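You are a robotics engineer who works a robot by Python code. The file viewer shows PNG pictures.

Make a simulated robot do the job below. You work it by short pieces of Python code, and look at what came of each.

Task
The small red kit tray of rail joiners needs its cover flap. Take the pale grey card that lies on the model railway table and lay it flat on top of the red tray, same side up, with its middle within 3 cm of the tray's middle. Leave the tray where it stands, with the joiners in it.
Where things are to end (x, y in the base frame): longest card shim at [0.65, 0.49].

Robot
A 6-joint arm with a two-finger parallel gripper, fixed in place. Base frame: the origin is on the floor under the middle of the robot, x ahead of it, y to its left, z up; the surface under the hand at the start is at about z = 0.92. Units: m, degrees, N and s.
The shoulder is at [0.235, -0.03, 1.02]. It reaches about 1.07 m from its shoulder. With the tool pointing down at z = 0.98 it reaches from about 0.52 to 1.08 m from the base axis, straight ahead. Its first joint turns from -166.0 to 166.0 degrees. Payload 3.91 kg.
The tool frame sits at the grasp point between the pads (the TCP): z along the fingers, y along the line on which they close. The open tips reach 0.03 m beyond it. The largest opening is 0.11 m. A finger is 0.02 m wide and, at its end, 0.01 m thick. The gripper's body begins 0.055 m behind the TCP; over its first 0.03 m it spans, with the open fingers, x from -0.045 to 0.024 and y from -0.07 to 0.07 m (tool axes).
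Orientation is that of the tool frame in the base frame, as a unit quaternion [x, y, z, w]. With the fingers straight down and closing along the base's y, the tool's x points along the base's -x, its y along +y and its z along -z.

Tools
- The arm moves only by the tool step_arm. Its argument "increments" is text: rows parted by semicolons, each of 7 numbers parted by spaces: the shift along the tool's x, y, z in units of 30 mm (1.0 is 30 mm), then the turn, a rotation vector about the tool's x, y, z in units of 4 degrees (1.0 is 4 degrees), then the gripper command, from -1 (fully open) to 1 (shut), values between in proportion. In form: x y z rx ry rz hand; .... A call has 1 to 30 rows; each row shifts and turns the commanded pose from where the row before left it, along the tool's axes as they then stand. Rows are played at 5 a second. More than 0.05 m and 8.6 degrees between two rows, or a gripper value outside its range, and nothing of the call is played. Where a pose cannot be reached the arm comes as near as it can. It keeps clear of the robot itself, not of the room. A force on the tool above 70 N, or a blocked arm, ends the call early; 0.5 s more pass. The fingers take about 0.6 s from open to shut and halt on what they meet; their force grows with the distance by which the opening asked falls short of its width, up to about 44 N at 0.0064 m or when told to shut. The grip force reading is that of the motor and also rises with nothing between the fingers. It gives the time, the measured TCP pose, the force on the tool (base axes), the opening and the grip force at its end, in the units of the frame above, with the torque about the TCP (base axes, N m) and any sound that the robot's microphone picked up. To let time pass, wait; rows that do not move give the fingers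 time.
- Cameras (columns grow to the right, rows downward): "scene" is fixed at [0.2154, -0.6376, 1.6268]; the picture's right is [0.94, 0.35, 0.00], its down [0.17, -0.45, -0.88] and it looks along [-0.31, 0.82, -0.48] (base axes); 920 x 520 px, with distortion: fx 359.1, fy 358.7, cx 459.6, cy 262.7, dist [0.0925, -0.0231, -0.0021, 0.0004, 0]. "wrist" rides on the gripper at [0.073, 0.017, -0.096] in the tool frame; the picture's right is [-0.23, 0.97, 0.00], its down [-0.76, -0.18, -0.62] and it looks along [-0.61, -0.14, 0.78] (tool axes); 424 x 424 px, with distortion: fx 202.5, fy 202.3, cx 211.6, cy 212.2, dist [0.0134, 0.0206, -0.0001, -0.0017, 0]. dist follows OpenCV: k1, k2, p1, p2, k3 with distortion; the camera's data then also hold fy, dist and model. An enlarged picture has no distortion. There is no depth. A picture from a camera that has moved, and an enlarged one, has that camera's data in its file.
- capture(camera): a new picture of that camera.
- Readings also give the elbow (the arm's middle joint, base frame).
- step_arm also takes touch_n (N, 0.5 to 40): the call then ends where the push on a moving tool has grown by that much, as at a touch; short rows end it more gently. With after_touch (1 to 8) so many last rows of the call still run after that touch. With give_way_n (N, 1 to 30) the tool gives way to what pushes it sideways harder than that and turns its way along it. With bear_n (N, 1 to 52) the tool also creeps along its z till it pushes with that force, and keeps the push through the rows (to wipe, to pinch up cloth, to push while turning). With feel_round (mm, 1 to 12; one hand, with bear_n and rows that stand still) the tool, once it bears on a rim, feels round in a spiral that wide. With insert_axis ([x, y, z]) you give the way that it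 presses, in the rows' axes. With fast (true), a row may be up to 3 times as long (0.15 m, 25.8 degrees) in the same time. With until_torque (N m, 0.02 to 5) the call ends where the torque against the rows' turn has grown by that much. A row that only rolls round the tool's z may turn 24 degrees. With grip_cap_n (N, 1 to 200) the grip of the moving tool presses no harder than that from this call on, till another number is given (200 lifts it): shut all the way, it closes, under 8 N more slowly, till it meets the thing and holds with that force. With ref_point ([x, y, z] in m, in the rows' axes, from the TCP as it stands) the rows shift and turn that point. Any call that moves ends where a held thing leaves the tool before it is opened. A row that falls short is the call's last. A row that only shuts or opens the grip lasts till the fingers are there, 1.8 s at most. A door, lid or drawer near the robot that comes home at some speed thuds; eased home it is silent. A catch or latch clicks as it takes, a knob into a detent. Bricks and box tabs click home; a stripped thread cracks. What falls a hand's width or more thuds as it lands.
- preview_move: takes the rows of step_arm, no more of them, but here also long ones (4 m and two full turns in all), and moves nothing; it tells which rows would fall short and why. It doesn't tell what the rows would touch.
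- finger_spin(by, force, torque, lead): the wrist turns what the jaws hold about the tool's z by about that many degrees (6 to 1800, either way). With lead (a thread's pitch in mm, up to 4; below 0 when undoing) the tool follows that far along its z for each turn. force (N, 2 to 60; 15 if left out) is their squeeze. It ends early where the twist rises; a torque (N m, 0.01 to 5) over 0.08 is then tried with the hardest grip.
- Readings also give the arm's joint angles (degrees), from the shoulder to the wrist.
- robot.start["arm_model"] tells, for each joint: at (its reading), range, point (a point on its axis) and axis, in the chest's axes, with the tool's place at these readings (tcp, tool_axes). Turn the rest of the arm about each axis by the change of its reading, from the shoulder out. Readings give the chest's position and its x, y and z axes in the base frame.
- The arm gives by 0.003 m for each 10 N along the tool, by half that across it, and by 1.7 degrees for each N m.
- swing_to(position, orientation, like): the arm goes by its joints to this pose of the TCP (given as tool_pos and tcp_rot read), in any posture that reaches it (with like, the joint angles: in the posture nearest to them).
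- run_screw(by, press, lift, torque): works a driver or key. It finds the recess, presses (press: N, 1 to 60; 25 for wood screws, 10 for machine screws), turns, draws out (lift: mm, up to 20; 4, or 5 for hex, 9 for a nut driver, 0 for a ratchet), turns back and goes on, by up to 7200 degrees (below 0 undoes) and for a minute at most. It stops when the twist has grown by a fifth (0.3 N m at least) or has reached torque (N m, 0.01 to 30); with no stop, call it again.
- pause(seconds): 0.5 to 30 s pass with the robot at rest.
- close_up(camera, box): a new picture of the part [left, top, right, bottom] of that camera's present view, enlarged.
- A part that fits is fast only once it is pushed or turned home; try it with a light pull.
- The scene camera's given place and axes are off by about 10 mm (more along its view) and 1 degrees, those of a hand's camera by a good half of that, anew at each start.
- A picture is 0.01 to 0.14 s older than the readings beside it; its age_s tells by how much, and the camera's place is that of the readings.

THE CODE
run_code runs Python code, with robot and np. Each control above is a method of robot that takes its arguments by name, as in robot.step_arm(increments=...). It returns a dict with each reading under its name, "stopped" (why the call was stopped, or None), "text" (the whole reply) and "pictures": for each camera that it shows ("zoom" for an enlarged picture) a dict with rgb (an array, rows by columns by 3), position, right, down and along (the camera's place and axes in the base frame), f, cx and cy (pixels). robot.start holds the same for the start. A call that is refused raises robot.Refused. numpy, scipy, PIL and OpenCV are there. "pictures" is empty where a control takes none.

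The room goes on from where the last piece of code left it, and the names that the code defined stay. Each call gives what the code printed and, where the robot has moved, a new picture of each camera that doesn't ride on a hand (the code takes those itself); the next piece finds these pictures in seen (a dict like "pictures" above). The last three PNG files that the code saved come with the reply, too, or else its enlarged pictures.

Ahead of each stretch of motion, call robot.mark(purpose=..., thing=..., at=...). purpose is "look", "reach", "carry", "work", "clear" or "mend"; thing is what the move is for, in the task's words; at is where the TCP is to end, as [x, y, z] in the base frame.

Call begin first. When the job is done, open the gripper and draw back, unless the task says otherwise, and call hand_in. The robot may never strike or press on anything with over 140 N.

Request:
begin()

```text
The code runs in /workdir/runs/start0.
time: 0.0
tool_pos: [0.4598, 0.3071, 1.1843]
tcp_rot: [0.0, 1.0, -0.001, 0.0]
contact_force: [0.1, 0.5, -0.3]
torque: [-0.01, -0.01, 0.03]
opening: 0.11
gripper_force: 0.0
joint angles: [-56.3, -8.5, 0.0, 112.2, 0.0, 76.3, 56.2]
elbow: [0.2224, -0.047, 1.4511]
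chest position: [0.2351, -0.0006, 1.0205]
chest axes: [[1.0, 0.0, -0.0001], [0.0, 1.0, 0.0], [0.0001, 0.0, 1.0]]
at 0 s; pictures: scene
```

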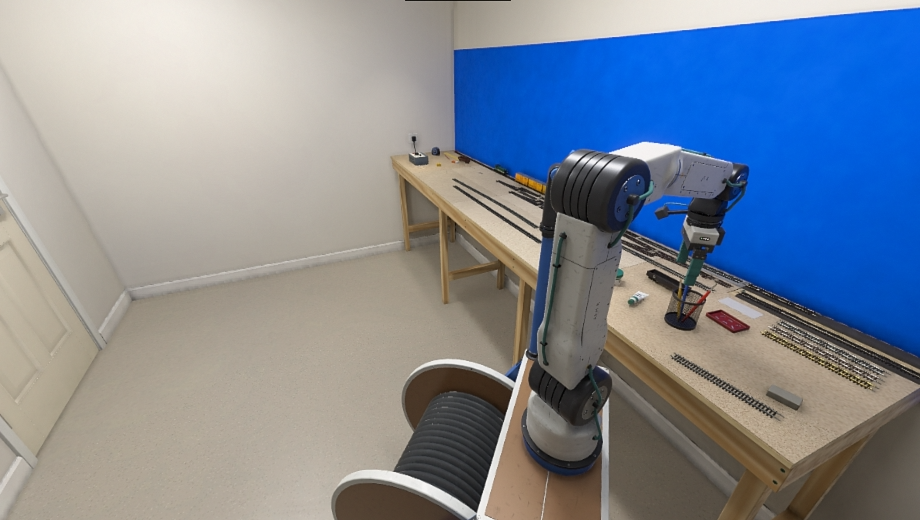

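```python
print(robot.start.keys())
print(robot.start['text'])
print(robot.start['arm_model'])
from PIL import Image
z=robot.close_up(camera='scene',box=[640,250,820,370])
print(z['text'])
Image.fromarray(z['pictures']['zoom']['rgb']).save('z1.png')
w=robot.capture(camera='wrist')
print(w['text'])
W0=w['pictures']['wrist']
print({k:v for k,v in W0.items() if k!='rgb'})
Image.fromarray(W0['rgb']).resize((848,848),Image.LANCZOS).save('w0.png')
```

```text
dict_keys(['stopped', 'text', 'time', 'tool_pos', 'tcp_rot', 'contact_force', 'torque', 'opening', 'gripper_force', 'joint angles', 'elbow', 'chest position', 'chest axes', 'pictures', 'arm_model'])
time: 0.0
tool_pos: [0.4598, 0.3071, 1.1843]
tcp_rot: [0.0, 1.0, -0.001, 0.0]
contact_force: [0.1, 0.5, -0.3]
torque: [-0.01, -0.01, 0.03]
opening: 0.11
gripper_force: 0.0
joint angles: [-56.3, -8.5, 0.0, 112.2, 0.0, 76.3, 56.2]
elbow: [0.2224, -0.047, 1.4511]
chest position: [0.2351, -0.0006, 1.0205]
chest axes: [[1.0, 0.0, -0.0001], [0.0, 1.0, 0.0], [0.0001, 0.0, 1.0]]
{'at': [-56.27, -8.51, 0.0, 112.18, 0.01, 76.33, 56.25], 'range': [[-164.0, 164.0], [-84.0, 118.0], [0.0, 0.0], [2.0, 147.0], [-164.0, 164.0], [-115.0, 115.0], [-172.0, 172.0]], 'point': [[-0.0001, -0.03, -0.1499], [-0.0001, -0.03, 0.0001], [-0.0107, -0.0459, 0.1277], [-0.0127, -0.0489, 0.4315], [0.067, 0.0704, 0.4392], [0.2247, 0.3067, 0.3701], [0.2247, 0.3067, 0.3001]], 'axis': [[0.0001, 0.0, -1.0], [-0.8316, 0.5553, 0.0], [0.0, 0.0, 0.0], [-0.8316, 0.5553, 0.0], [0.5396, 0.8081, -0.2362], [-0.8316, 0.5554, 0.0001], [-0.0001, 0.0002, -1.0]], 'slides': [False, False, False, False, False, False, False], 'tcp': [0.2247, 0.3067, 0.1651], 'tool_axes': [[-1.0, -0.0003, 0.0001], [-0.0003, 1.0, 0.0002], [-0.0001, 0.0002, -1.0]]}
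4.42 times; it has an f, cx and cy of its own
taken
{'position': array([0.388 , 0.3247, 1.2802]), 'right': array([0.2252, 0.9743, 0.0013]), 'down': array([ 0.7617, -0.1769,  0.6233]), 'along': array([ 0.6076, -0.1395, -0.7819]), 'f': 202.5, 'cx': 211.6, 'cy': 212.2, 'fy': 202.3, 'dist': array([ 0.0134,  0.0206, -0.0001, -0.0017,  0.    ]), 'model': 'radial', 'age_s': 0.108}
at 0 s; pictures: z1.png, w0.png
```

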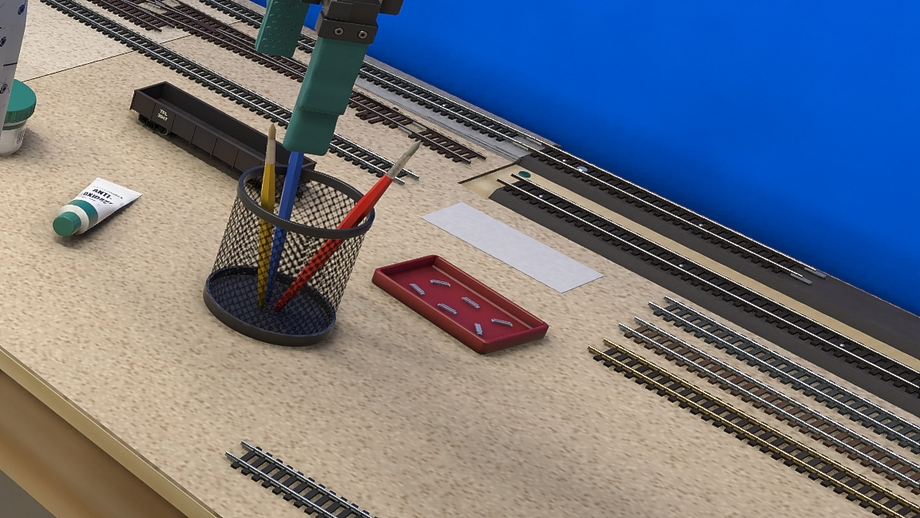

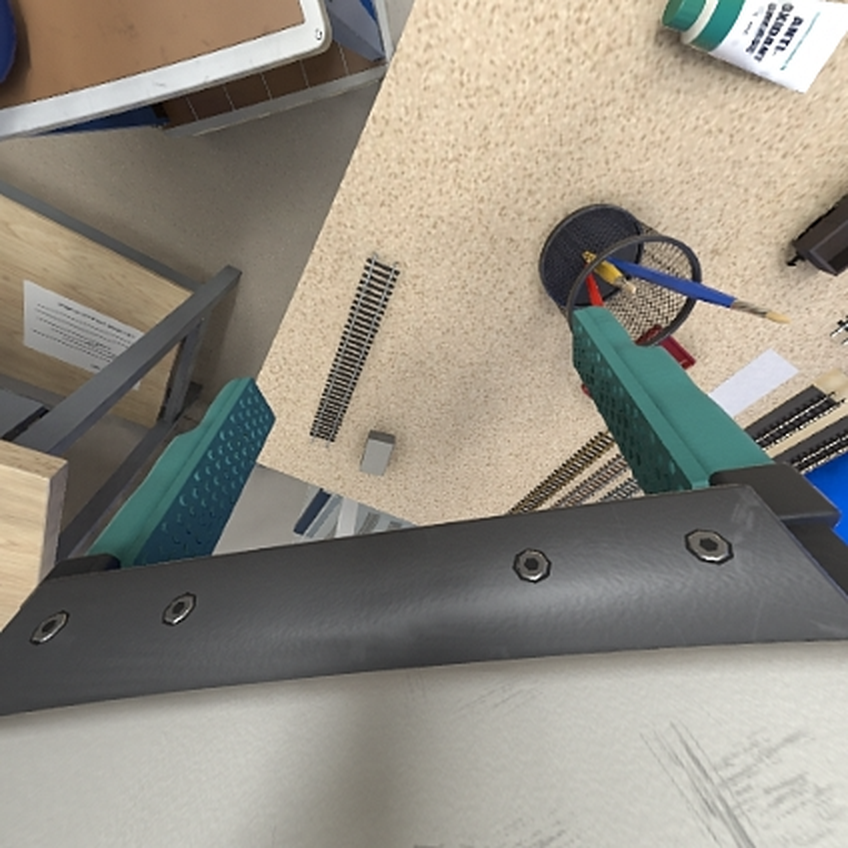

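```python
import cv2
from scipy.spatial.transform import Rotation as Rot
def ray(P,u,v):
    f=P['f'];fy=P.get('fy',f)
    if P.get('dist') is not None and np.any(P['dist']):
        K=np.array([[f,0,P['cx']],[0,fy,P['cy']],[0,0,1]])
        x,y=cv2.undistortPoints(np.array([[[u,v]]],float),K,np.array(P['dist'],float))[0,0]
    else: x,y=(u-P['cx'])/f,(v-P['cy'])/fy
    d=np.array(P['along'])+x*np.array(P['right'])+y*np.array(P['down'])
    return np.array(P['position']),d/np.linalg.norm(d)
def onz(P,u,v,z=0.92):
    o,d=ray(P,u,v);return o+d*(z-o[2])/d[2]
def proj(P,p):
    q=np.array(p)-np.array(P['position'])
    c=np.array([q@P['right'],q@P['down'],q@P['along']])
    f=P['f'];fy=P.get('fy',f)
    K=np.array([[f,0,P['cx']],[0,fy,P['cy']],[0,0,1]])
    d=P.get('dist'); d=np.zeros(5) if d is None else np.array(d,float)
    return cv2.projectPoints(c[None],np.zeros(3),np.zeros(3),K,d)[0][0,0]
def tri(*rs):
    A=np.zeros((3,3));b=np.zeros(3)
    for o,d in rs:
        M=np.eye(3)-np.outer(d,d);A+=M;b+=M@o
    p=np.linalg.solve(A,b)
    return p,[np.linalg.norm(np.cross(p-o,d)) for o,d in rs]
np.set_printoptions(precision=4,suppress=True)
Z1=z['pictures']['zoom']
print({k:v for k,v in Z1.items() if k!='rgb'})
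for n,pts,zz in [('card',[(422,217),(461,202),(604,276),(560,292)],.92),('tray',[(374,270),(436,254),(549,324),(482,343)],.932),('cupbase',[(204,292),(335,318),(280,345)],.92)]:
    print(n,[onz(Z1,*p,zz) for p in pts])
z2=robot.close_up(camera='scene',box=[690,280,790,345]);Z2=z2['pictures']['zoom'];print(z2['text'])
Image.fromarray(Z2['rgb']).save('z2.png')
z3=robot.close_up(camera='wrist',box=[260,90,424,254]);Z3=z3['pictures']['zoom'];print(z3['text'],Z3['rgb'].shape)
Image.fromarray(Z3['rgb']).resize((848,848),Image.LANCZOS).save('z3.png')
z4=robot.close_up(camera='scene',box=[600,220,920,490]);Z4=z4['pictures']['zoom']
Image.fromarray(Z4['rgb']).save('z4.png')
```

```text
{'position': array([ 0.2154, -0.6376,  1.6268]), 'right': array([0.936, 0.352, 0.   ]), 'down': array([ 0.168 , -0.4467, -0.8788]), 'along': array([-0.3094,  0.8225, -0.4772]), 'f': 1586.4, 'cx': -675.4, 'cy': 54.0, 'age_s': 0.111}
card [array([0.658 , 0.6329, 0.92  ]), array([0.6916, 0.6681, 0.92  ]), array([0.7677, 0.5917, 0.92  ]), array([0.7315, 0.5573, 0.92  ])]
tray [array([0.6026, 0.5201, 0.932 ]), array([0.6497, 0.5592, 0.932 ]), array([0.7049, 0.4911, 0.932 ]), array([0.656 , 0.4504, 0.932 ])]
cupbase [array([0.4877, 0.4656, 0.92  ]), array([0.5722, 0.4648, 0.92  ]), array([0.5311, 0.417 , 0.92  ])]
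8.22 times; it has an f, cx and cy of its own
2.60 times; it has an f, cx and cy of its own (424, 424, 3)
at 0 s; pictures: z2.png, z3.png, z4.png
```

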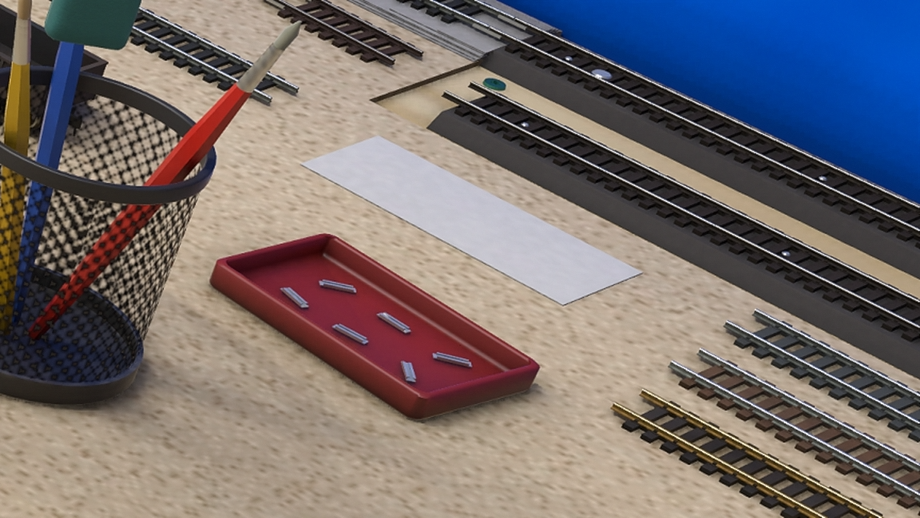

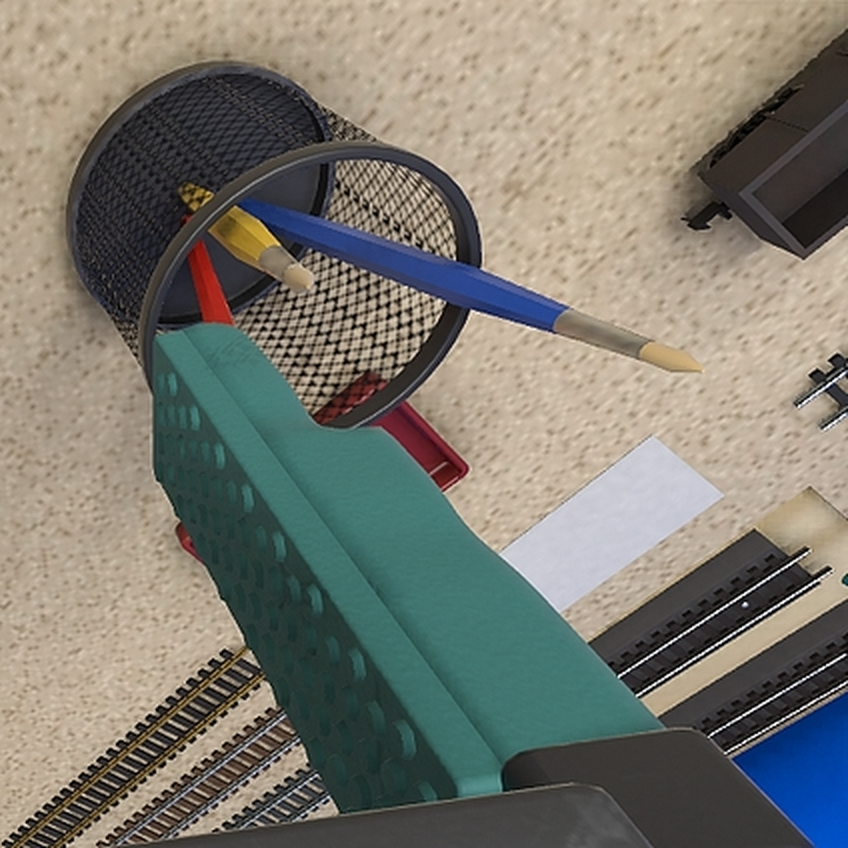

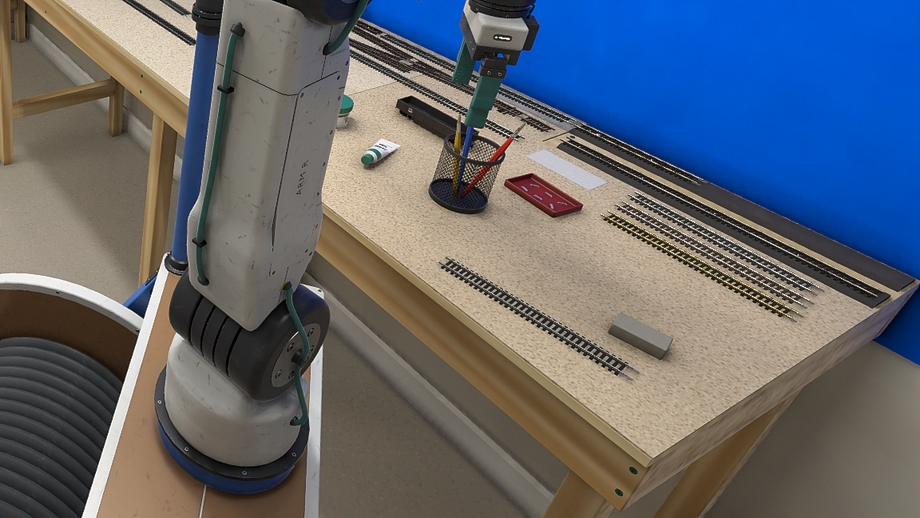

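```python
print('card c1',tri(ray(Z2,302,164),ray(Z3,653/2,434/2)), onz(Z3,653/2,434/2),onz(Z2,302,164))
print('card c2',tri(ray(Z2,379,136),ray(Z3,724/2,494/2)), onz(Z3,724/2,494/2),onz(Z2,379,136))
print('c3,c4',onz(Z2,643,273),onz(Z2,563,304))
print('tray c',tri(ray(Z2,330,235),ray(Z3,468/2,468/2)),onz(Z3,468/2,468/2,.93))
print('yellow tip',tri(ray(Z1,273,124),ray(Z3,310/2,287/2)))
for zz in (1.04,1.06,1.08,1.1):
    print(zz,'red',onz(Z1,419,141,zz),'blue',onz(Z3,703/2,371/2,zz))
print('cup base',onz(Z3,200/2,200/2), 'cup rim', onz(Z3,312/2,285/2,1.02),onz(Z1,306,202,1.02))
print('wall',onz(Z2,560,30),onz(Z2,920,205))
print('roadbed',onz(Z2,428,128),onz(Z2,920,375))
print('table front',onz(W0,412/2,0),onz(W0,258/2,462/2),onz(Z4,652,458))
z5=robot.close_up(camera='scene',box=[715,290,770,325]);Z5=z5['pictures']['zoom']
Image.fromarray(Z5['rgb']).save('z5.png')
z6=robot.close_up(camera='scene',box=[640,190,780,300]);Z6=z6['pictures']['zoom']
Image.fromarray(Z6['rgb']).save('z6.png')
```

```text
card c1 (array([0.644 , 0.6013, 0.9353]), [np.float64(0.0033200146891281626), np.float64(0.0033200146891283044)]) [0.651  0.6115 0.92  ] [0.6574 0.6328 0.92  ]
card c2 (array([0.6784, 0.6357, 0.9352]), [np.float64(0.003552579035874187), np.float64(0.0035525790358741454)]) [0.6864 0.6466 0.92  ] [0.6928 0.6687 0.92  ]
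c3,c4 [0.7682 0.5925 0.92  ] [0.7324 0.5574 0.92  ]
tray c (array([0.6375, 0.5321, 0.9444]), [np.float64(0.0036414498619893785), np.float64(0.003641449861988712)]) [0.6435 0.5393 0.93  ]
yellow tip (array([0.4788, 0.404 , 1.0957]), [np.float64(0.0015456711459769575), np.float64(0.0015456711459768942)])
1.04 red [0.6013 0.5249 1.04  ] blue [0.5474 0.523  1.04  ]
1.06 red [0.5882 0.4853 1.06  ] blue [0.5342 0.5065 1.06  ]
1.08 red [0.575  0.4456 1.08  ] blue [0.5209 0.4899 1.08  ]
1.1 red [0.5619 0.406  1.1   ] blue [0.5076 0.4734 1.1   ]
cup base [0.5232 0.441  0.92  ] cup rim [0.5132 0.4366 1.02  ] [0.525 0.446 1.02 ]
wall [0.7902 0.7972 0.92  ] [0.8899 0.6883 0.92  ]
roadbed [0.714  0.6832 0.92  ] [0.8466 0.553  0.92  ]
table front [0.3448 0.3286 0.92  ] [0.6796 0.0507 0.92  ] [0.6602 0.033  0.92  ]
at 0 s; pictures: z5.png, z6.png
```

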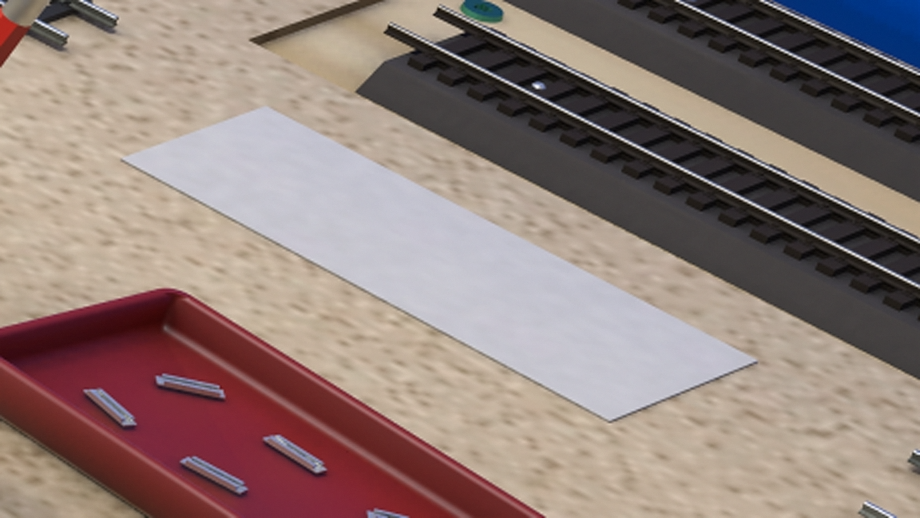

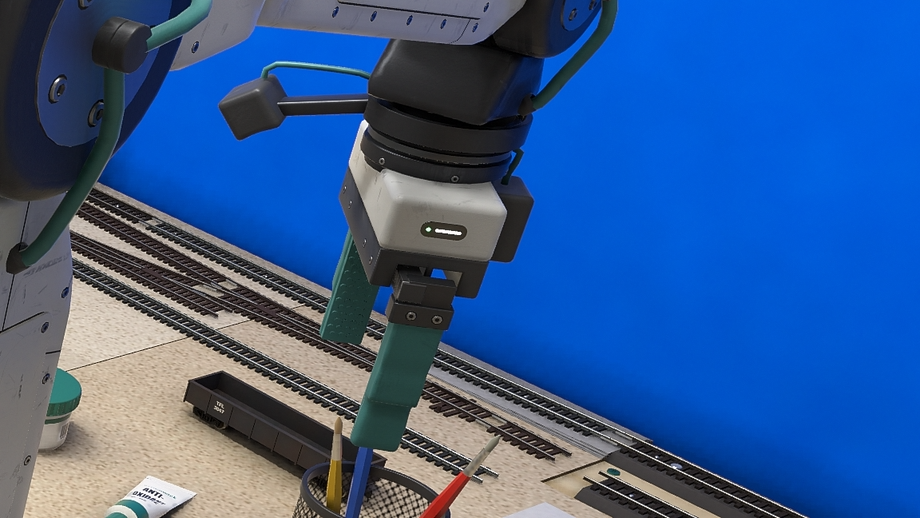

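```python
def Rdown(yaw):
    return Rot.from_euler('z',yaw,degrees=True)*Rot.from_quat([0,1,0,0])
def gv(op): return float(np.clip(1-op/0.055,-1,1))
def mkrows(p0,R0,poses):
    rows=[];p=np.array(p0,float);R=R0
    for (q,S,g) in poses:
        d=R.inv().apply(np.array(q)-p)/0.03
        r=np.degrees((R.inv()*S).as_rotvec())/4
        rows.append(' '.join('%.5f'%v for v in (*d,*r,g)))
        p=np.array(q,float);R=S
    return '; '.join(rows)
last=robot.start
p0=np.array(last['tool_pos']);R0=Rot.from_quat(last['tcp_rot'])
p3=np.array([0.707,0.594,1.02])
p1=p0+np.array([0.14,0.16,0.0]);p2=np.array([0.707,0.594,1.19])
N=18;poses=[]
for i in range(1,N+1):
    s=i/N;t=s*s*(3-2*s)*0.7+0.3*s
    q=(1-t)**3*p0+3*(1-t)**2*t*p1+3*(1-t)*t*t*p2+t**3*p3
    u=min(1,t/0.9)
    poses.append((q,Rdown(-45.3*u),gv(0.11+(0.07-0.11)*u)))
    print(q)
rows=mkrows(p0,R0,poses)
pv=robot.preview_move(increments=rows);print(pv['text'])
```

```text
[0.4694 0.318  1.1843]
[0.4835 0.3343 1.1843]
[0.5015 0.3549 1.1843]
[0.5223 0.3788 1.184 ]
[0.5449 0.4049 1.1833]
[0.5686 0.4323 1.1816]
[0.5922 0.4596 1.1785]
[0.6149 0.486  1.1734]
[0.6359 0.5106 1.1659]
[0.6546 0.5324 1.1555]
[0.6704 0.5509 1.1421]
[0.6832 0.5659 1.1258]
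[0.6928 0.5773 1.1072]
[0.6995 0.5852 1.0871]
[0.7037 0.5901 1.0667]
[0.706  0.5928 1.0475]
[0.7068 0.5938 1.0314]
[0.707 0.594 1.02 ]
every row is in reach
at 0 s; pictures: scene
```

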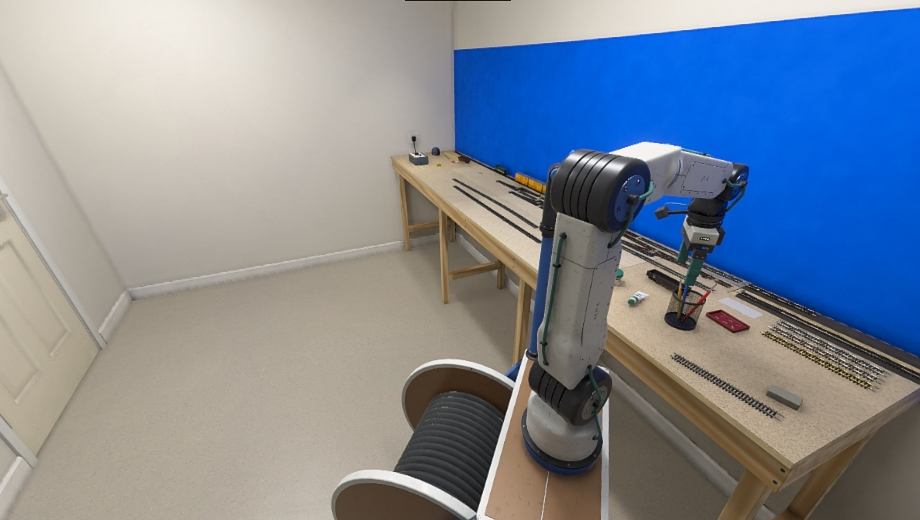

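```python
robot.mark(purpose='reach',thing='pale grey card',at=[0.707,0.594,0.95])
last=robot.step_arm(increments=rows);print(last['text'])
cp,cR=poses[-1][0],poses[-1][1]
W1=robot.capture(camera='wrist')['pictures']['wrist']
Image.fromarray(W1['rgb']).resize((848,848),Image.LANCZOS).save('w1.png')
Z7=robot.close_up(camera='scene',box=[670,230,830,350])['pictures']['zoom']
Image.fromarray(Z7['rgb']).save('z7.png')
```

```text
time: 4.2
tool_pos: [0.7074, 0.5971, 1.0206]
tcp_rot: [0.384, 0.923, 0.002, -0.001]
contact_force: [0.1, 0.1, 1.4]
torque: [-0.04, 0.01, 0.01]
opening: 0.0703
gripper_force: 0.3
joint angles: [-52.9, 49.6, 0.0, 51.5, 0.2, 78.7, 98.0]
elbow: [0.4481, 0.2512, 1.2665]
joints allow a turn about the tool's z of: [70.0, -270.0]
chest position: [0.2351, -0.0005, 1.0205]
chest axes: [[1.0, 0.0, -0.0001], [0.0, 1.0, -0.0001], [0.0001, 0.0001, 1.0]]
at 4 s; pictures: scene, w1.png, z7.png
```

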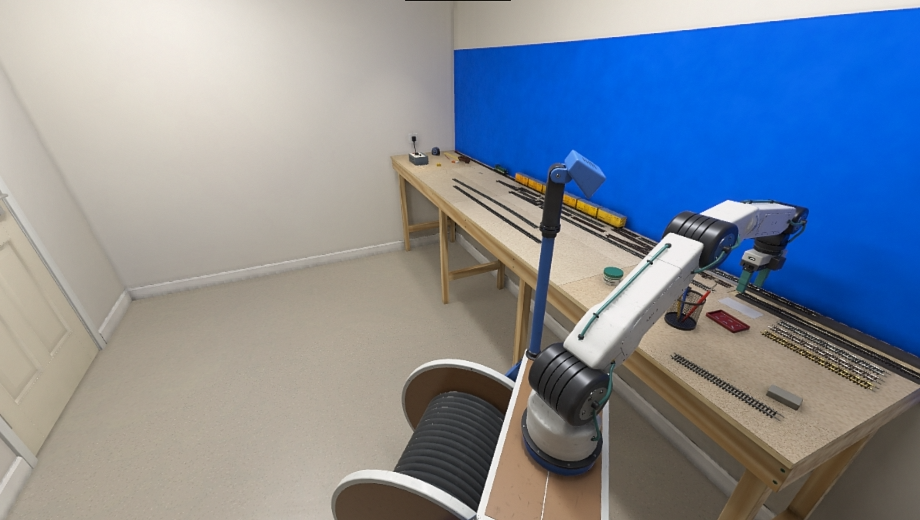

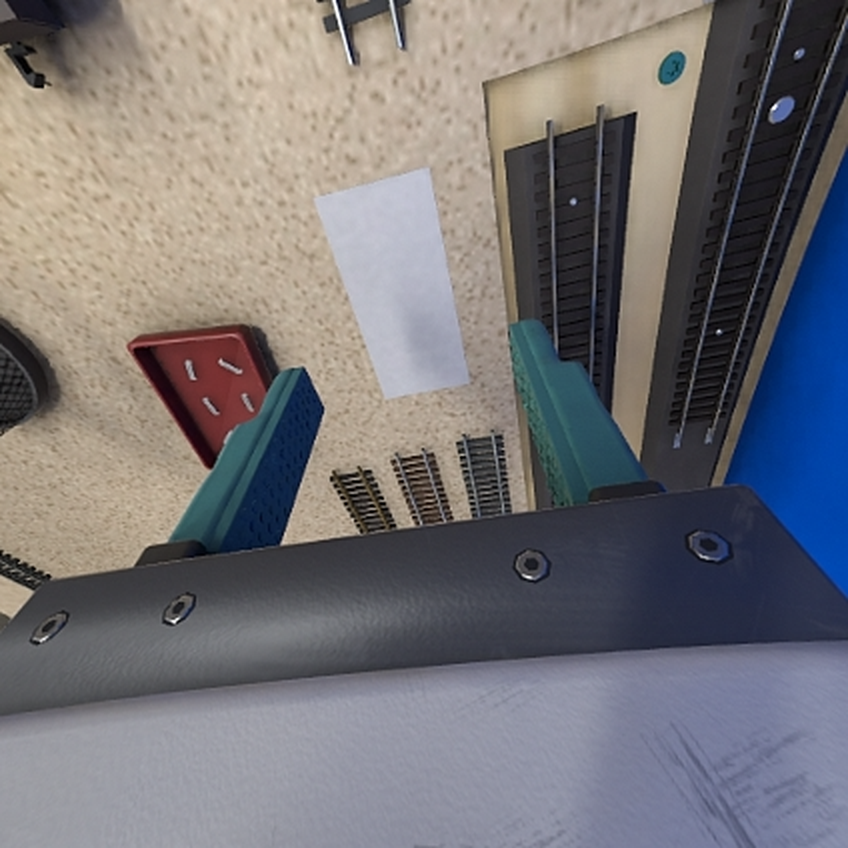

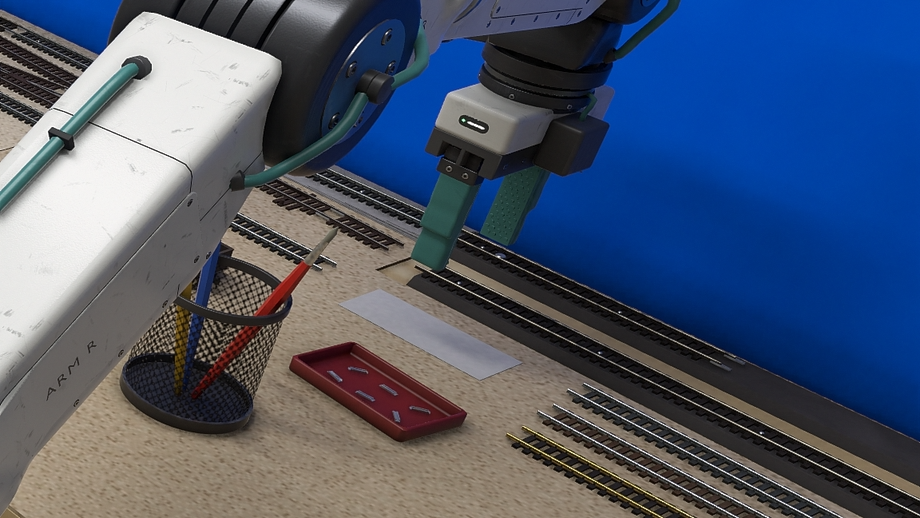

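```python
def zoom(cam,box,name=None,k=2):
    P=robot.close_up(camera=cam,box=box)['pictures']['zoom']
    if name:
        im=Image.fromarray(P['rgb'])
        if cam=='wrist': im=im.resize((im.width*k,im.height*k),Image.LANCZOS)
        im.save(name)
    return P
Z8=zoom('wrist',[130,74,280,224],'z8.png')
Z9=zoom('wrist',[55,140,175,260],'z9.png')
cs=[onz(W1,(u+.5)/2-.5,(v+.5)/2-.5) for u,v in [(315,199),(429,167),(469,383),(386,399)]]
print(cs,np.mean(cs,0))
print([np.linalg.norm(cs[i]-cs[i-1]) for i in range(4)])
print(tri(ray(W1,315/2-.25,199/2-.25),ray(Z3,653/2,434/2)))
print(tri(ray(W1,429/2-.25,167/2-.25),ray(Z3,724/2,494/2)))
print({k:v for k,v in Z8.items() if k!='rgb'})
```

```text
[array([0.6472, 0.6085, 0.92  ]), array([0.6822, 0.6438, 0.92  ]), array([0.7566, 0.5683, 0.92  ]), array([0.7218, 0.5337, 0.92  ])] [0.702  0.5886 0.92  ]
[np.float64(0.10560850250805177), np.float64(0.049622088514741446), np.float64(0.10605022950724961), np.float64(0.04906620063163416)]
(array([0.648 , 0.6091, 0.9235]), [np.float64(0.0005379766886553493), np.float64(0.0005379766886555714)])
(array([0.6825, 0.6436, 0.9238]), [np.float64(0.0007833660812616132), np.float64(0.0007833660812615409)])
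{'position': array([0.6692, 0.6599, 1.1155]), 'right': array([0.8498, 0.5271, 0.0013]), 'down': array([ 0.4131, -0.6675,  0.6195]), 'along': array([ 0.3274, -0.526 , -0.785 ]), 'f': 573.9, 'cx': 230.0, 'cy': 389.1, 'age_s': 0.101}
at 4 s; pictures: z8.png, z9.png
```

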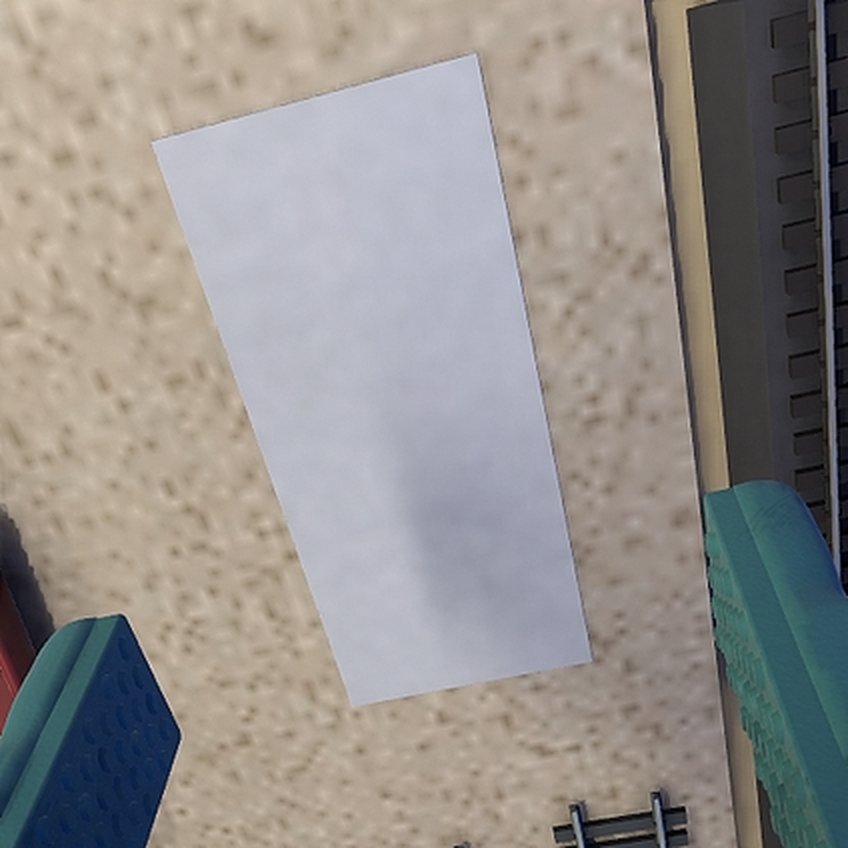

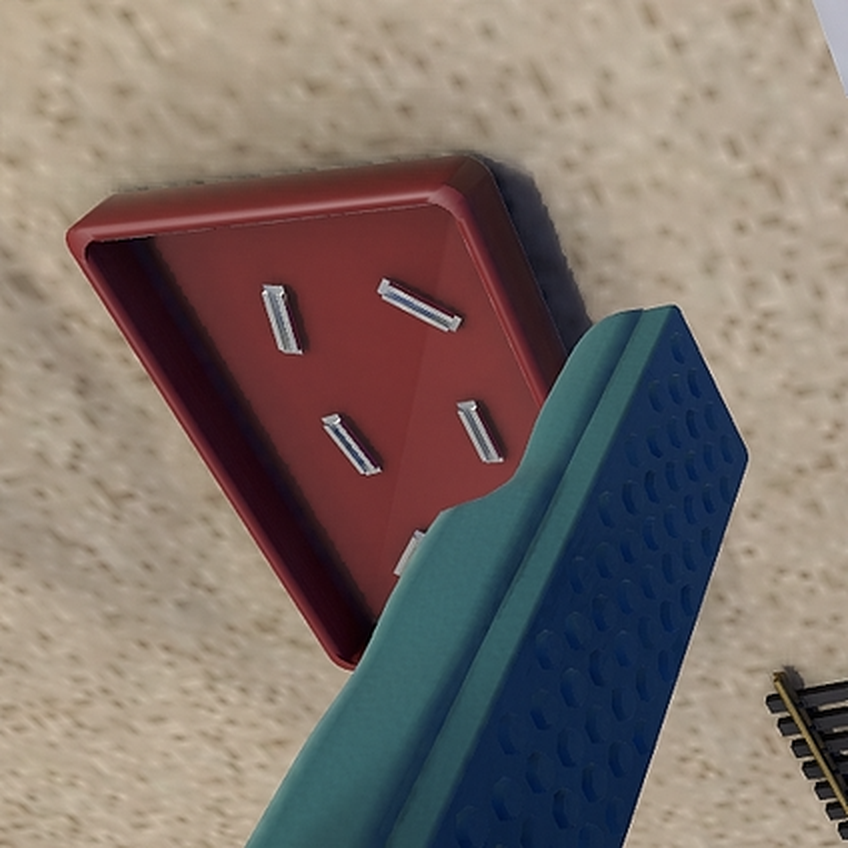

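```python
h=lambda u,v:((u+.5)/2-.5,(v+.5)/2-.5)
tp=np.array(last['tool_pos']);tR=Rot.from_quat(last['tcp_rot'])
for s in (-1,1):
    for x in (0.01,-0.01):
        print(s,x,(proj(Z8,tp+tR.apply([x,s*0.0703/2,0.03]))+.5)*2-.5)
for px in [(123,614),(182,737),(705,495),(715,622)]:
    print(px,tR.inv().apply(onz(Z8,*h(*px),tp[2]-0.03)-tp))
for zz in (0.92,0.923):
    cs=np.array([onz(Z8,*h(*p),zz) for p in [(152,142),(476,53),(592,661),(354,707)]])
    c=cs.mean(0);L=(cs[3]-cs[0]+cs[2]-cs[1])/2;Wd=(cs[1]-cs[0]+cs[2]-cs[3])/2
    print(c,np.linalg.norm(L),np.linalg.norm(Wd),np.degrees(np.arctan2(L[1],L[0])),np.degrees(np.arctan2(Wd[1],Wd[0])),tR.inv().apply(c-tp))
print('recess edge',[tR.inv().apply(onz(Z8,*h(*p))-tp) for p in [(645,0),(697,480),(736,845)]])
print('card',tR.inv().apply(cs-tp))
for zz in (0.93,0.932,0.934):
    print(zz,[onz(Z9,*h(*p),zz) for p in [(70,238),(458,186),(340,670)]])
print([onz(Z9,*h(*p),.92) for p in [(110,195),(484,152)]])
ts=np.array([onz(Z2,*p,.932) for p in [(215,261),(331,234),(541,365),(420,403)]]);print(ts,ts.mean(0))
cs2=np.array([onz(Z2,*p,.92) for p in [(302,164),(379,136),(643,273),(563,304)]]);print(cs2.mean(0))
```

```text
-1 0.01 [160.3412 607.6642]
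-1 -0.01 [217.3521 734.3718]
1 0.01 [731.2723 487.8831]
1 -0.01 [744.2994 633.3124]
(123, 614) [ 0.0102 -0.04    0.0299]
(182, 737) [-0.0093 -0.0399  0.0299]
(705, 495) [0.0097 0.0321 0.0301]
(715, 622) [-0.0076  0.0317  0.0301]
[0.702  0.5885 0.92  ] 0.1064467953130997 0.049896159091569116 -44.9730372551525 44.88355470044125 [-0.0027 -0.0102  0.1006]
[0.7015 0.5896 0.923 ] 0.10481334065356364 0.04913048913108467 -44.97303725515252 44.88355470044125 [-0.0015 -0.0097  0.0976]
recess edge [array([0.0515, 0.0393, 0.1009]), array([-0.0221,  0.0393,  0.1006]), array([-0.1121,  0.0391,  0.1003])]
card [[ 0.0508 -0.0346  0.0977]
 [ 0.0509  0.0147  0.0978]
 [-0.0539  0.0149  0.0975]
 [-0.0539 -0.034   0.0973]]
0.93 [array([0.5953, 0.5004, 0.93  ]), array([0.6401, 0.5377, 0.93  ]), array([0.6497, 0.4324, 0.93  ])]
0.932 [array([0.5961, 0.5021, 0.932 ]), array([0.6405, 0.539 , 0.932 ]), array([0.6499, 0.4349, 0.932 ])]
0.934 [array([0.5969, 0.5039, 0.934 ]), array([0.6408, 0.5403, 0.934 ]), array([0.6501, 0.4373, 0.934 ])]
[array([0.5953, 0.5026, 0.92  ]), array([0.6402, 0.5384, 0.92  ])]
[[0.6031 0.5215 0.932 ]
 [0.6501 0.5585 0.932 ]
 [0.705  0.4899 0.932 ]
 [0.657  0.448  0.932 ]] [0.6538 0.5045 0.932 ]
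[0.7127 0.6128 0.92  ]
at 4 s; pictures: none, as the robot has not moved
```

```python
from scipy.spatial.transform import Slerp
def line(p0,R0,p1,R1,g0,g1,N,ease=True):
    sl=Slerp([0,1],Rot.concatenate([R0,R1]));out=[]
    for i in range(1,N+1):
        s=i/N;t=(s*s*(3-2*s)*0.7+0.3*s) if ease else s
        t=min(t,1.0)
        out.append((np.array(p0)+(np.array(p1)-np.array(p0))*t,sl(t),g0+(g1-g0)*t))
    return out
def cur(): return np.array(last['tool_pos']),Rot.from_quat(last['tcp_rot'])
tp,tR=cur()
robot.mark(purpose='reach',thing='pale grey card',at=[0.705,0.592,0.95])
last=robot.step_arm(increments=mkrows(tp,tR,line(tp,tR,[0.7048,0.5917,0.963],Rdown(-45.05),gv(0.07),gv(0.063),5)))
print(last['text'])
W2=robot.capture(camera='wrist')['pictures']['wrist']
Z10=zoom('wrist',[115,80,305,270],'z10.png')
Z11=zoom('scene',[700,270,790,330],'z11.png')
```

```text
time: 5.6
tool_pos: [0.7035, 0.5902, 0.9638]
tcp_rot: [0.383, 0.924, -0.002, 0.002]
contact_force: [-0.6, 0.3, -0.5]
torque: [0.01, 0.04, 0.0]
opening: 0.0638
gripper_force: 0.0
joint angles: [-53.0, 50.1, 0.0, 58.2, -0.3, 72.0, 98.1]
elbow: [0.4507, 0.254, 1.2637]
joints allow a turn about the tool's z of: [70.0, -270.0]
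chest position: [0.2351, -0.0005, 1.0205]
chest axes: [[1.0, 0.0, -0.0001], [0.0, 1.0, -0.0002], [0.0001, 0.0002, 1.0]]
at 6 s; pictures: scene, z10.png, z11.png
```

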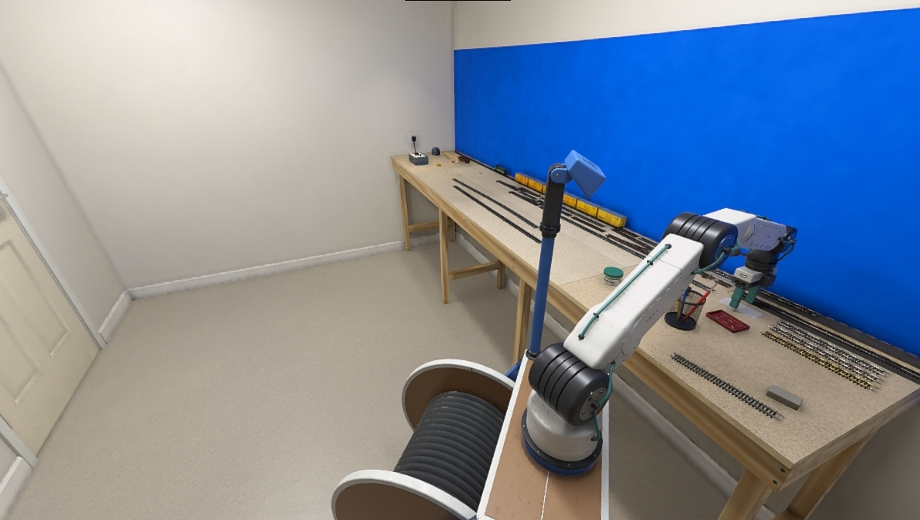

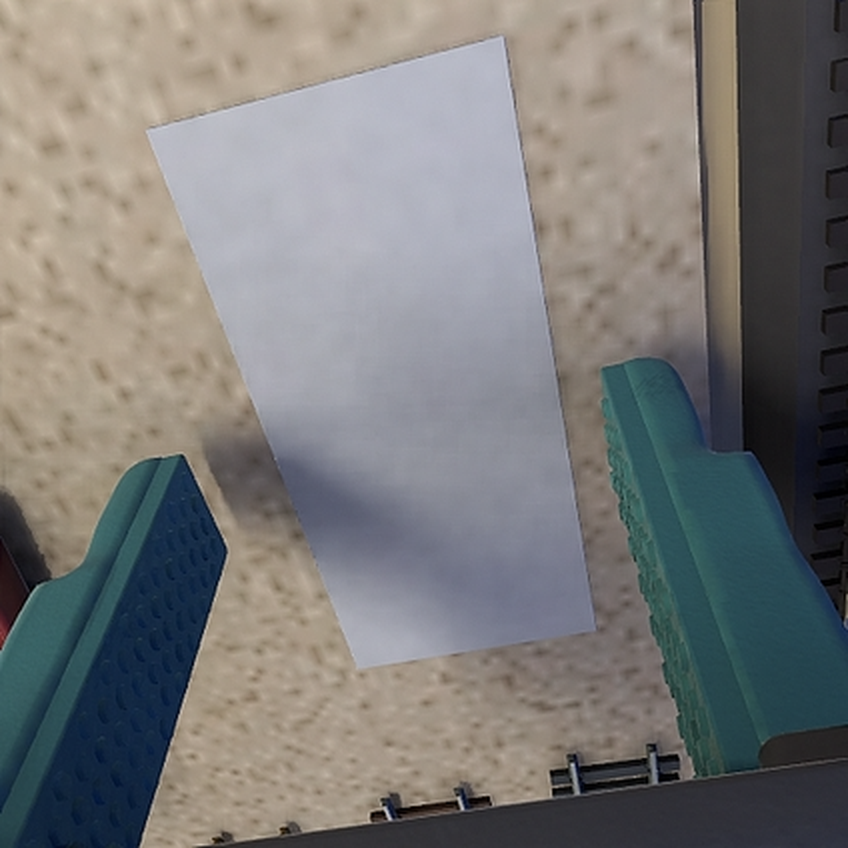

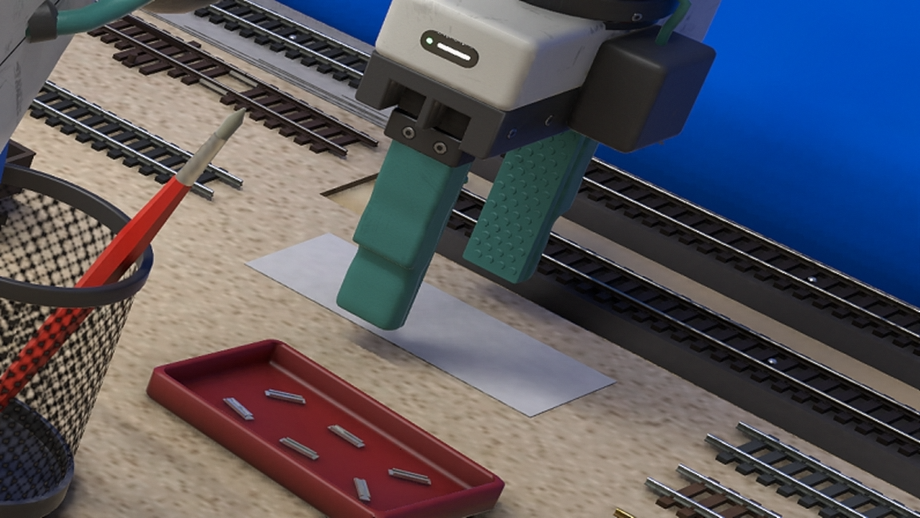

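```python
tp,tR=cur()
print(tR.as_matrix())
px10=[(147,130),(504,36),(596,629),(358,669)]
px8=[(152,142),(476,53),(592,661),(354,707)]
for a,b in zip(px8,px10): print(tri(ray(Z8,*h(*a)),ray(Z10,*h(*b))))
for zz in (0.92,0.923):
    cs=np.array([onz(Z10,*h(*p),zz) for p in px10])
    c=cs.mean(0);L=(cs[3]-cs[0]+cs[2]-cs[1])/2;Wd=(cs[1]-cs[0]+cs[2]-cs[3])/2
    print(c,np.linalg.norm(L),np.linalg.norm(Wd),np.degrees(np.arctan2(L[1],L[0])),np.degrees(np.arctan2(Wd[1],Wd[0])),tR.inv().apply(c-tp))
for px in [(183,455),(228,550),(602,368)]:
    print(px,tR.inv().apply(onz(Z10,*h(*px),tp[2]-0.03)-tp))
def camR(P): return np.array([P['right'],P['down'],P['along']]).T
Rc=np.array(robot.start['arm_model']['tool_axes']).T.T@camR(W0)
def toolR(P): return Rot.from_matrix(camR(P)@Rc.T)
for P in (W0,W1,W2): print(toolR(P).as_matrix()[2], P['position'])
print(last['tcp_rot'],last['tool_pos'])
```

```text
[[-0.7068  0.7075  0.0022]
 [ 0.7074  0.7068 -0.0052]
 [-0.0052 -0.0022 -1.    ]]
(array([0.6454, 0.6063, 0.9118]), [np.float64(0.0002897867378665048), np.float64(0.00028978673786649235)])
(array([0.6818, 0.6446, 0.9233]), [np.float64(0.0004756659401661334), np.float64(0.00047566594016613)])
(array([0.7575, 0.5686, 0.9199]), [np.float64(0.0003120880726308604), np.float64(0.00031208807263050895)])
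(array([0.7221, 0.533 , 0.9195]), [np.float64(7.513248366230596e-05), np.float64(7.513248366219103e-05)])
[0.702  0.5891 0.92  ] 0.10696937498507124 0.05054435337006869 -45.09042688610992 44.813139982950986 [ 0.0005 -0.0018  0.0438]
[0.7012 0.5905 0.923 ] 0.10466400052418605 0.04945503540950682 -45.09042688610994 44.81313998295106 [ 0.0021 -0.0014  0.0408]
(183, 455) [ 0.011  -0.0367  0.03  ]
(228, 550) [-0.0083 -0.0365  0.0301]
(602, 368) [0.0107 0.0297 0.0299]
[ 0.0001  0.0002 -1.    ] [0.388  0.3247 1.2802]
[ 0.0049  0.0013 -1.    ] [0.6692 0.6599 1.1155]
[-0.0035 -0.0036 -1.    ] [0.6645 0.6553 1.0592]
[0.383, 0.924, -0.002, 0.002] [0.7035, 0.5902, 0.9638]
at 6 s; pictures: none, as the robot has not moved
```

```python
tp,_=cur();tR=toolR(W2)
g=gv(0.063)
xy=tp[:2]+0.0016*np.array([.707,.707])
poses=[]
zs=[0.9608,0.9578,0.9553,0.9536]+list(np.arange(0.9526,0.9455,-0.0008))
for i,zz in enumerate(zs):
    u=min(1,(i+1)/3)
    poses.append((np.r_[tp[:2]+(xy-tp[:2])*u,zz],Slerp([0,1],Rot.concatenate([tR,Rdown(-45.05)]))(u),g))
last=robot.step_arm(increments=mkrows(tp,tR,poses),touch_n=2.0)
print(last['text'],last['stopped'])
W3=robot.capture(camera='wrist')['pictures']['wrist'];print(toolR(W3).as_matrix()[2],W3['position'])
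Z12=zoom('wrist',[115,80,305,270],'z12.png')
Z13=zoom('scene',[700,270,790,330],'z13.png')
```

```text
time: 8.2
tool_pos: [0.7054, 0.5905, 0.9492]
tcp_rot: [0.384, 0.923, 0.0, -0.001]
contact_force: [0.4, -0.1, 1.0]
torque: [-0.03, 0.02, -0.03]
opening: 0.0638
gripper_force: 0.1
joint angles: [-52.8, 50.8, 0.0, 58.7, 0.1, 70.5, 97.8]
elbow: [0.4535, 0.257, 1.2601]
joints allow a turn about the tool's z of: [70.0, -270.0]
chest position: [0.2351, -0.0006, 1.0205]
chest axes: [[1.0, 0.0, -0.0001], [0.0, 1.0, -0.0001], [0.0001, 0.0001, 1.0]]
stopped in row 10: the force on the tool changed by as much as was asked; the commanded pose now lies on the row's line, as far along as the tool got stopped in row 10: the force on the tool changed by as much as was asked; the commanded pose now lies on the row's line, as far along as the tool got
[ 0.0021 -0.0004 -1.    ] [0.6671 0.6555 1.0456]
at 8 s; pictures: scene, z12.png, z13.png
```

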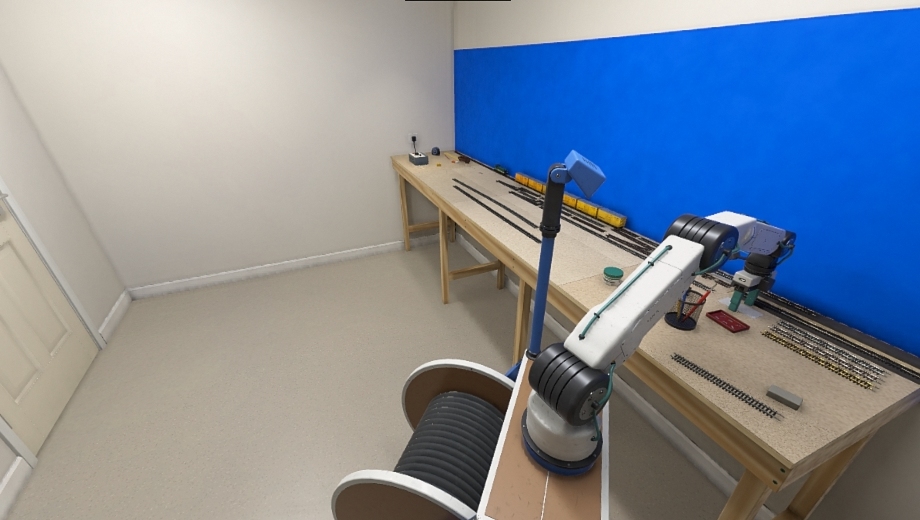

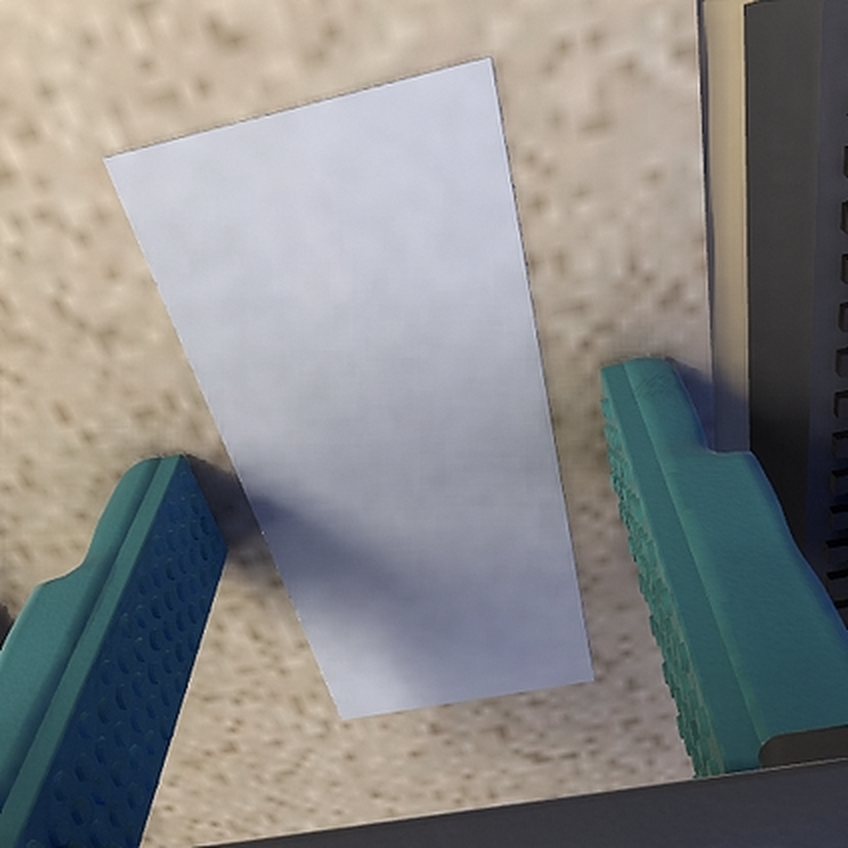

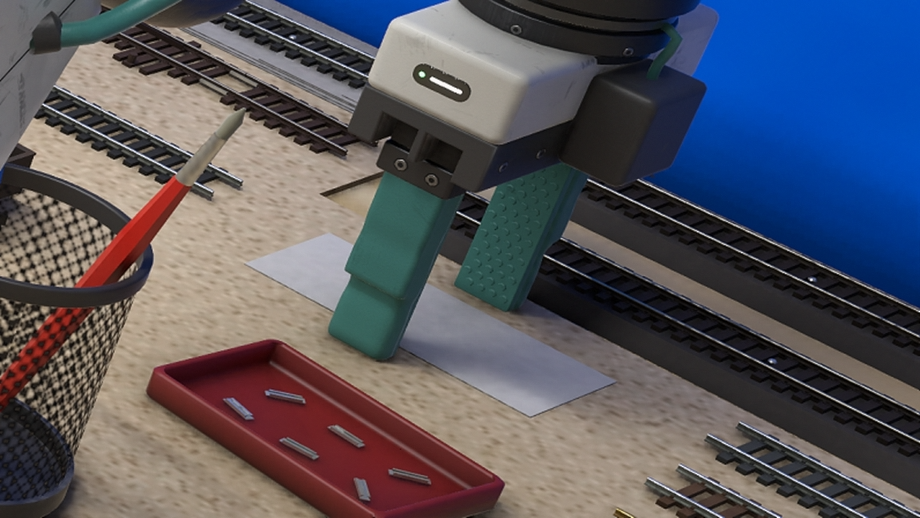

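```python
robot.mark(purpose='reach',thing='pale grey card',at=[0.705,0.591,0.949])
gh=gv(0.044)
rows='0 0 %.4f 0 0 0 %.4f; 0 0 0 0 0 0 %.4f; '%(0.0007/0.03,gv(0.059),gv(0.054))+'; '.join(['0 0 0 0 0 0 %.4f'%gh]*4)
last=robot.step_arm(increments=rows,grip_cap_n=7)
print(last['text'],last['stopped'])
Z14=zoom('wrist',[115,80,305,270],'z14.png');print(toolR(Z14).as_matrix()[2],Z14['position'])
Z15=zoom('scene',[700,270,790,330],'z15.png')
```

```text
time: 10.3
tool_pos: [0.7066, 0.5895, 0.9502]
tcp_rot: [0.384, 0.923, 0.0, -0.002]
contact_force: [-0.1, -0.5, 0.6]
mean force: [-0.11, 0.13, 0.71]
torque: [-0.03, 0.01, 0.0]
opening: 0.0496
gripper_force: 9.3
joint angles: [-52.7, 50.8, 0.0, 58.6, 0.2, 70.5, 97.7]
elbow: [0.4512, 0.2546, 1.2609]
joints allow a turn about the tool's z of: [70.0, -270.0]
chest position: [0.2351, -0.0006, 1.0205]
chest axes: [[1.0, 0.0, -0.0001], [0.0, 1.0, -0.0001], [0.0001, 0.0001, 1.0]] None
[ 0.0029 -0.0005 -1.    ] [0.6685 0.6554 1.0447]
at 10 s; pictures: scene, z14.png, z15.png
```

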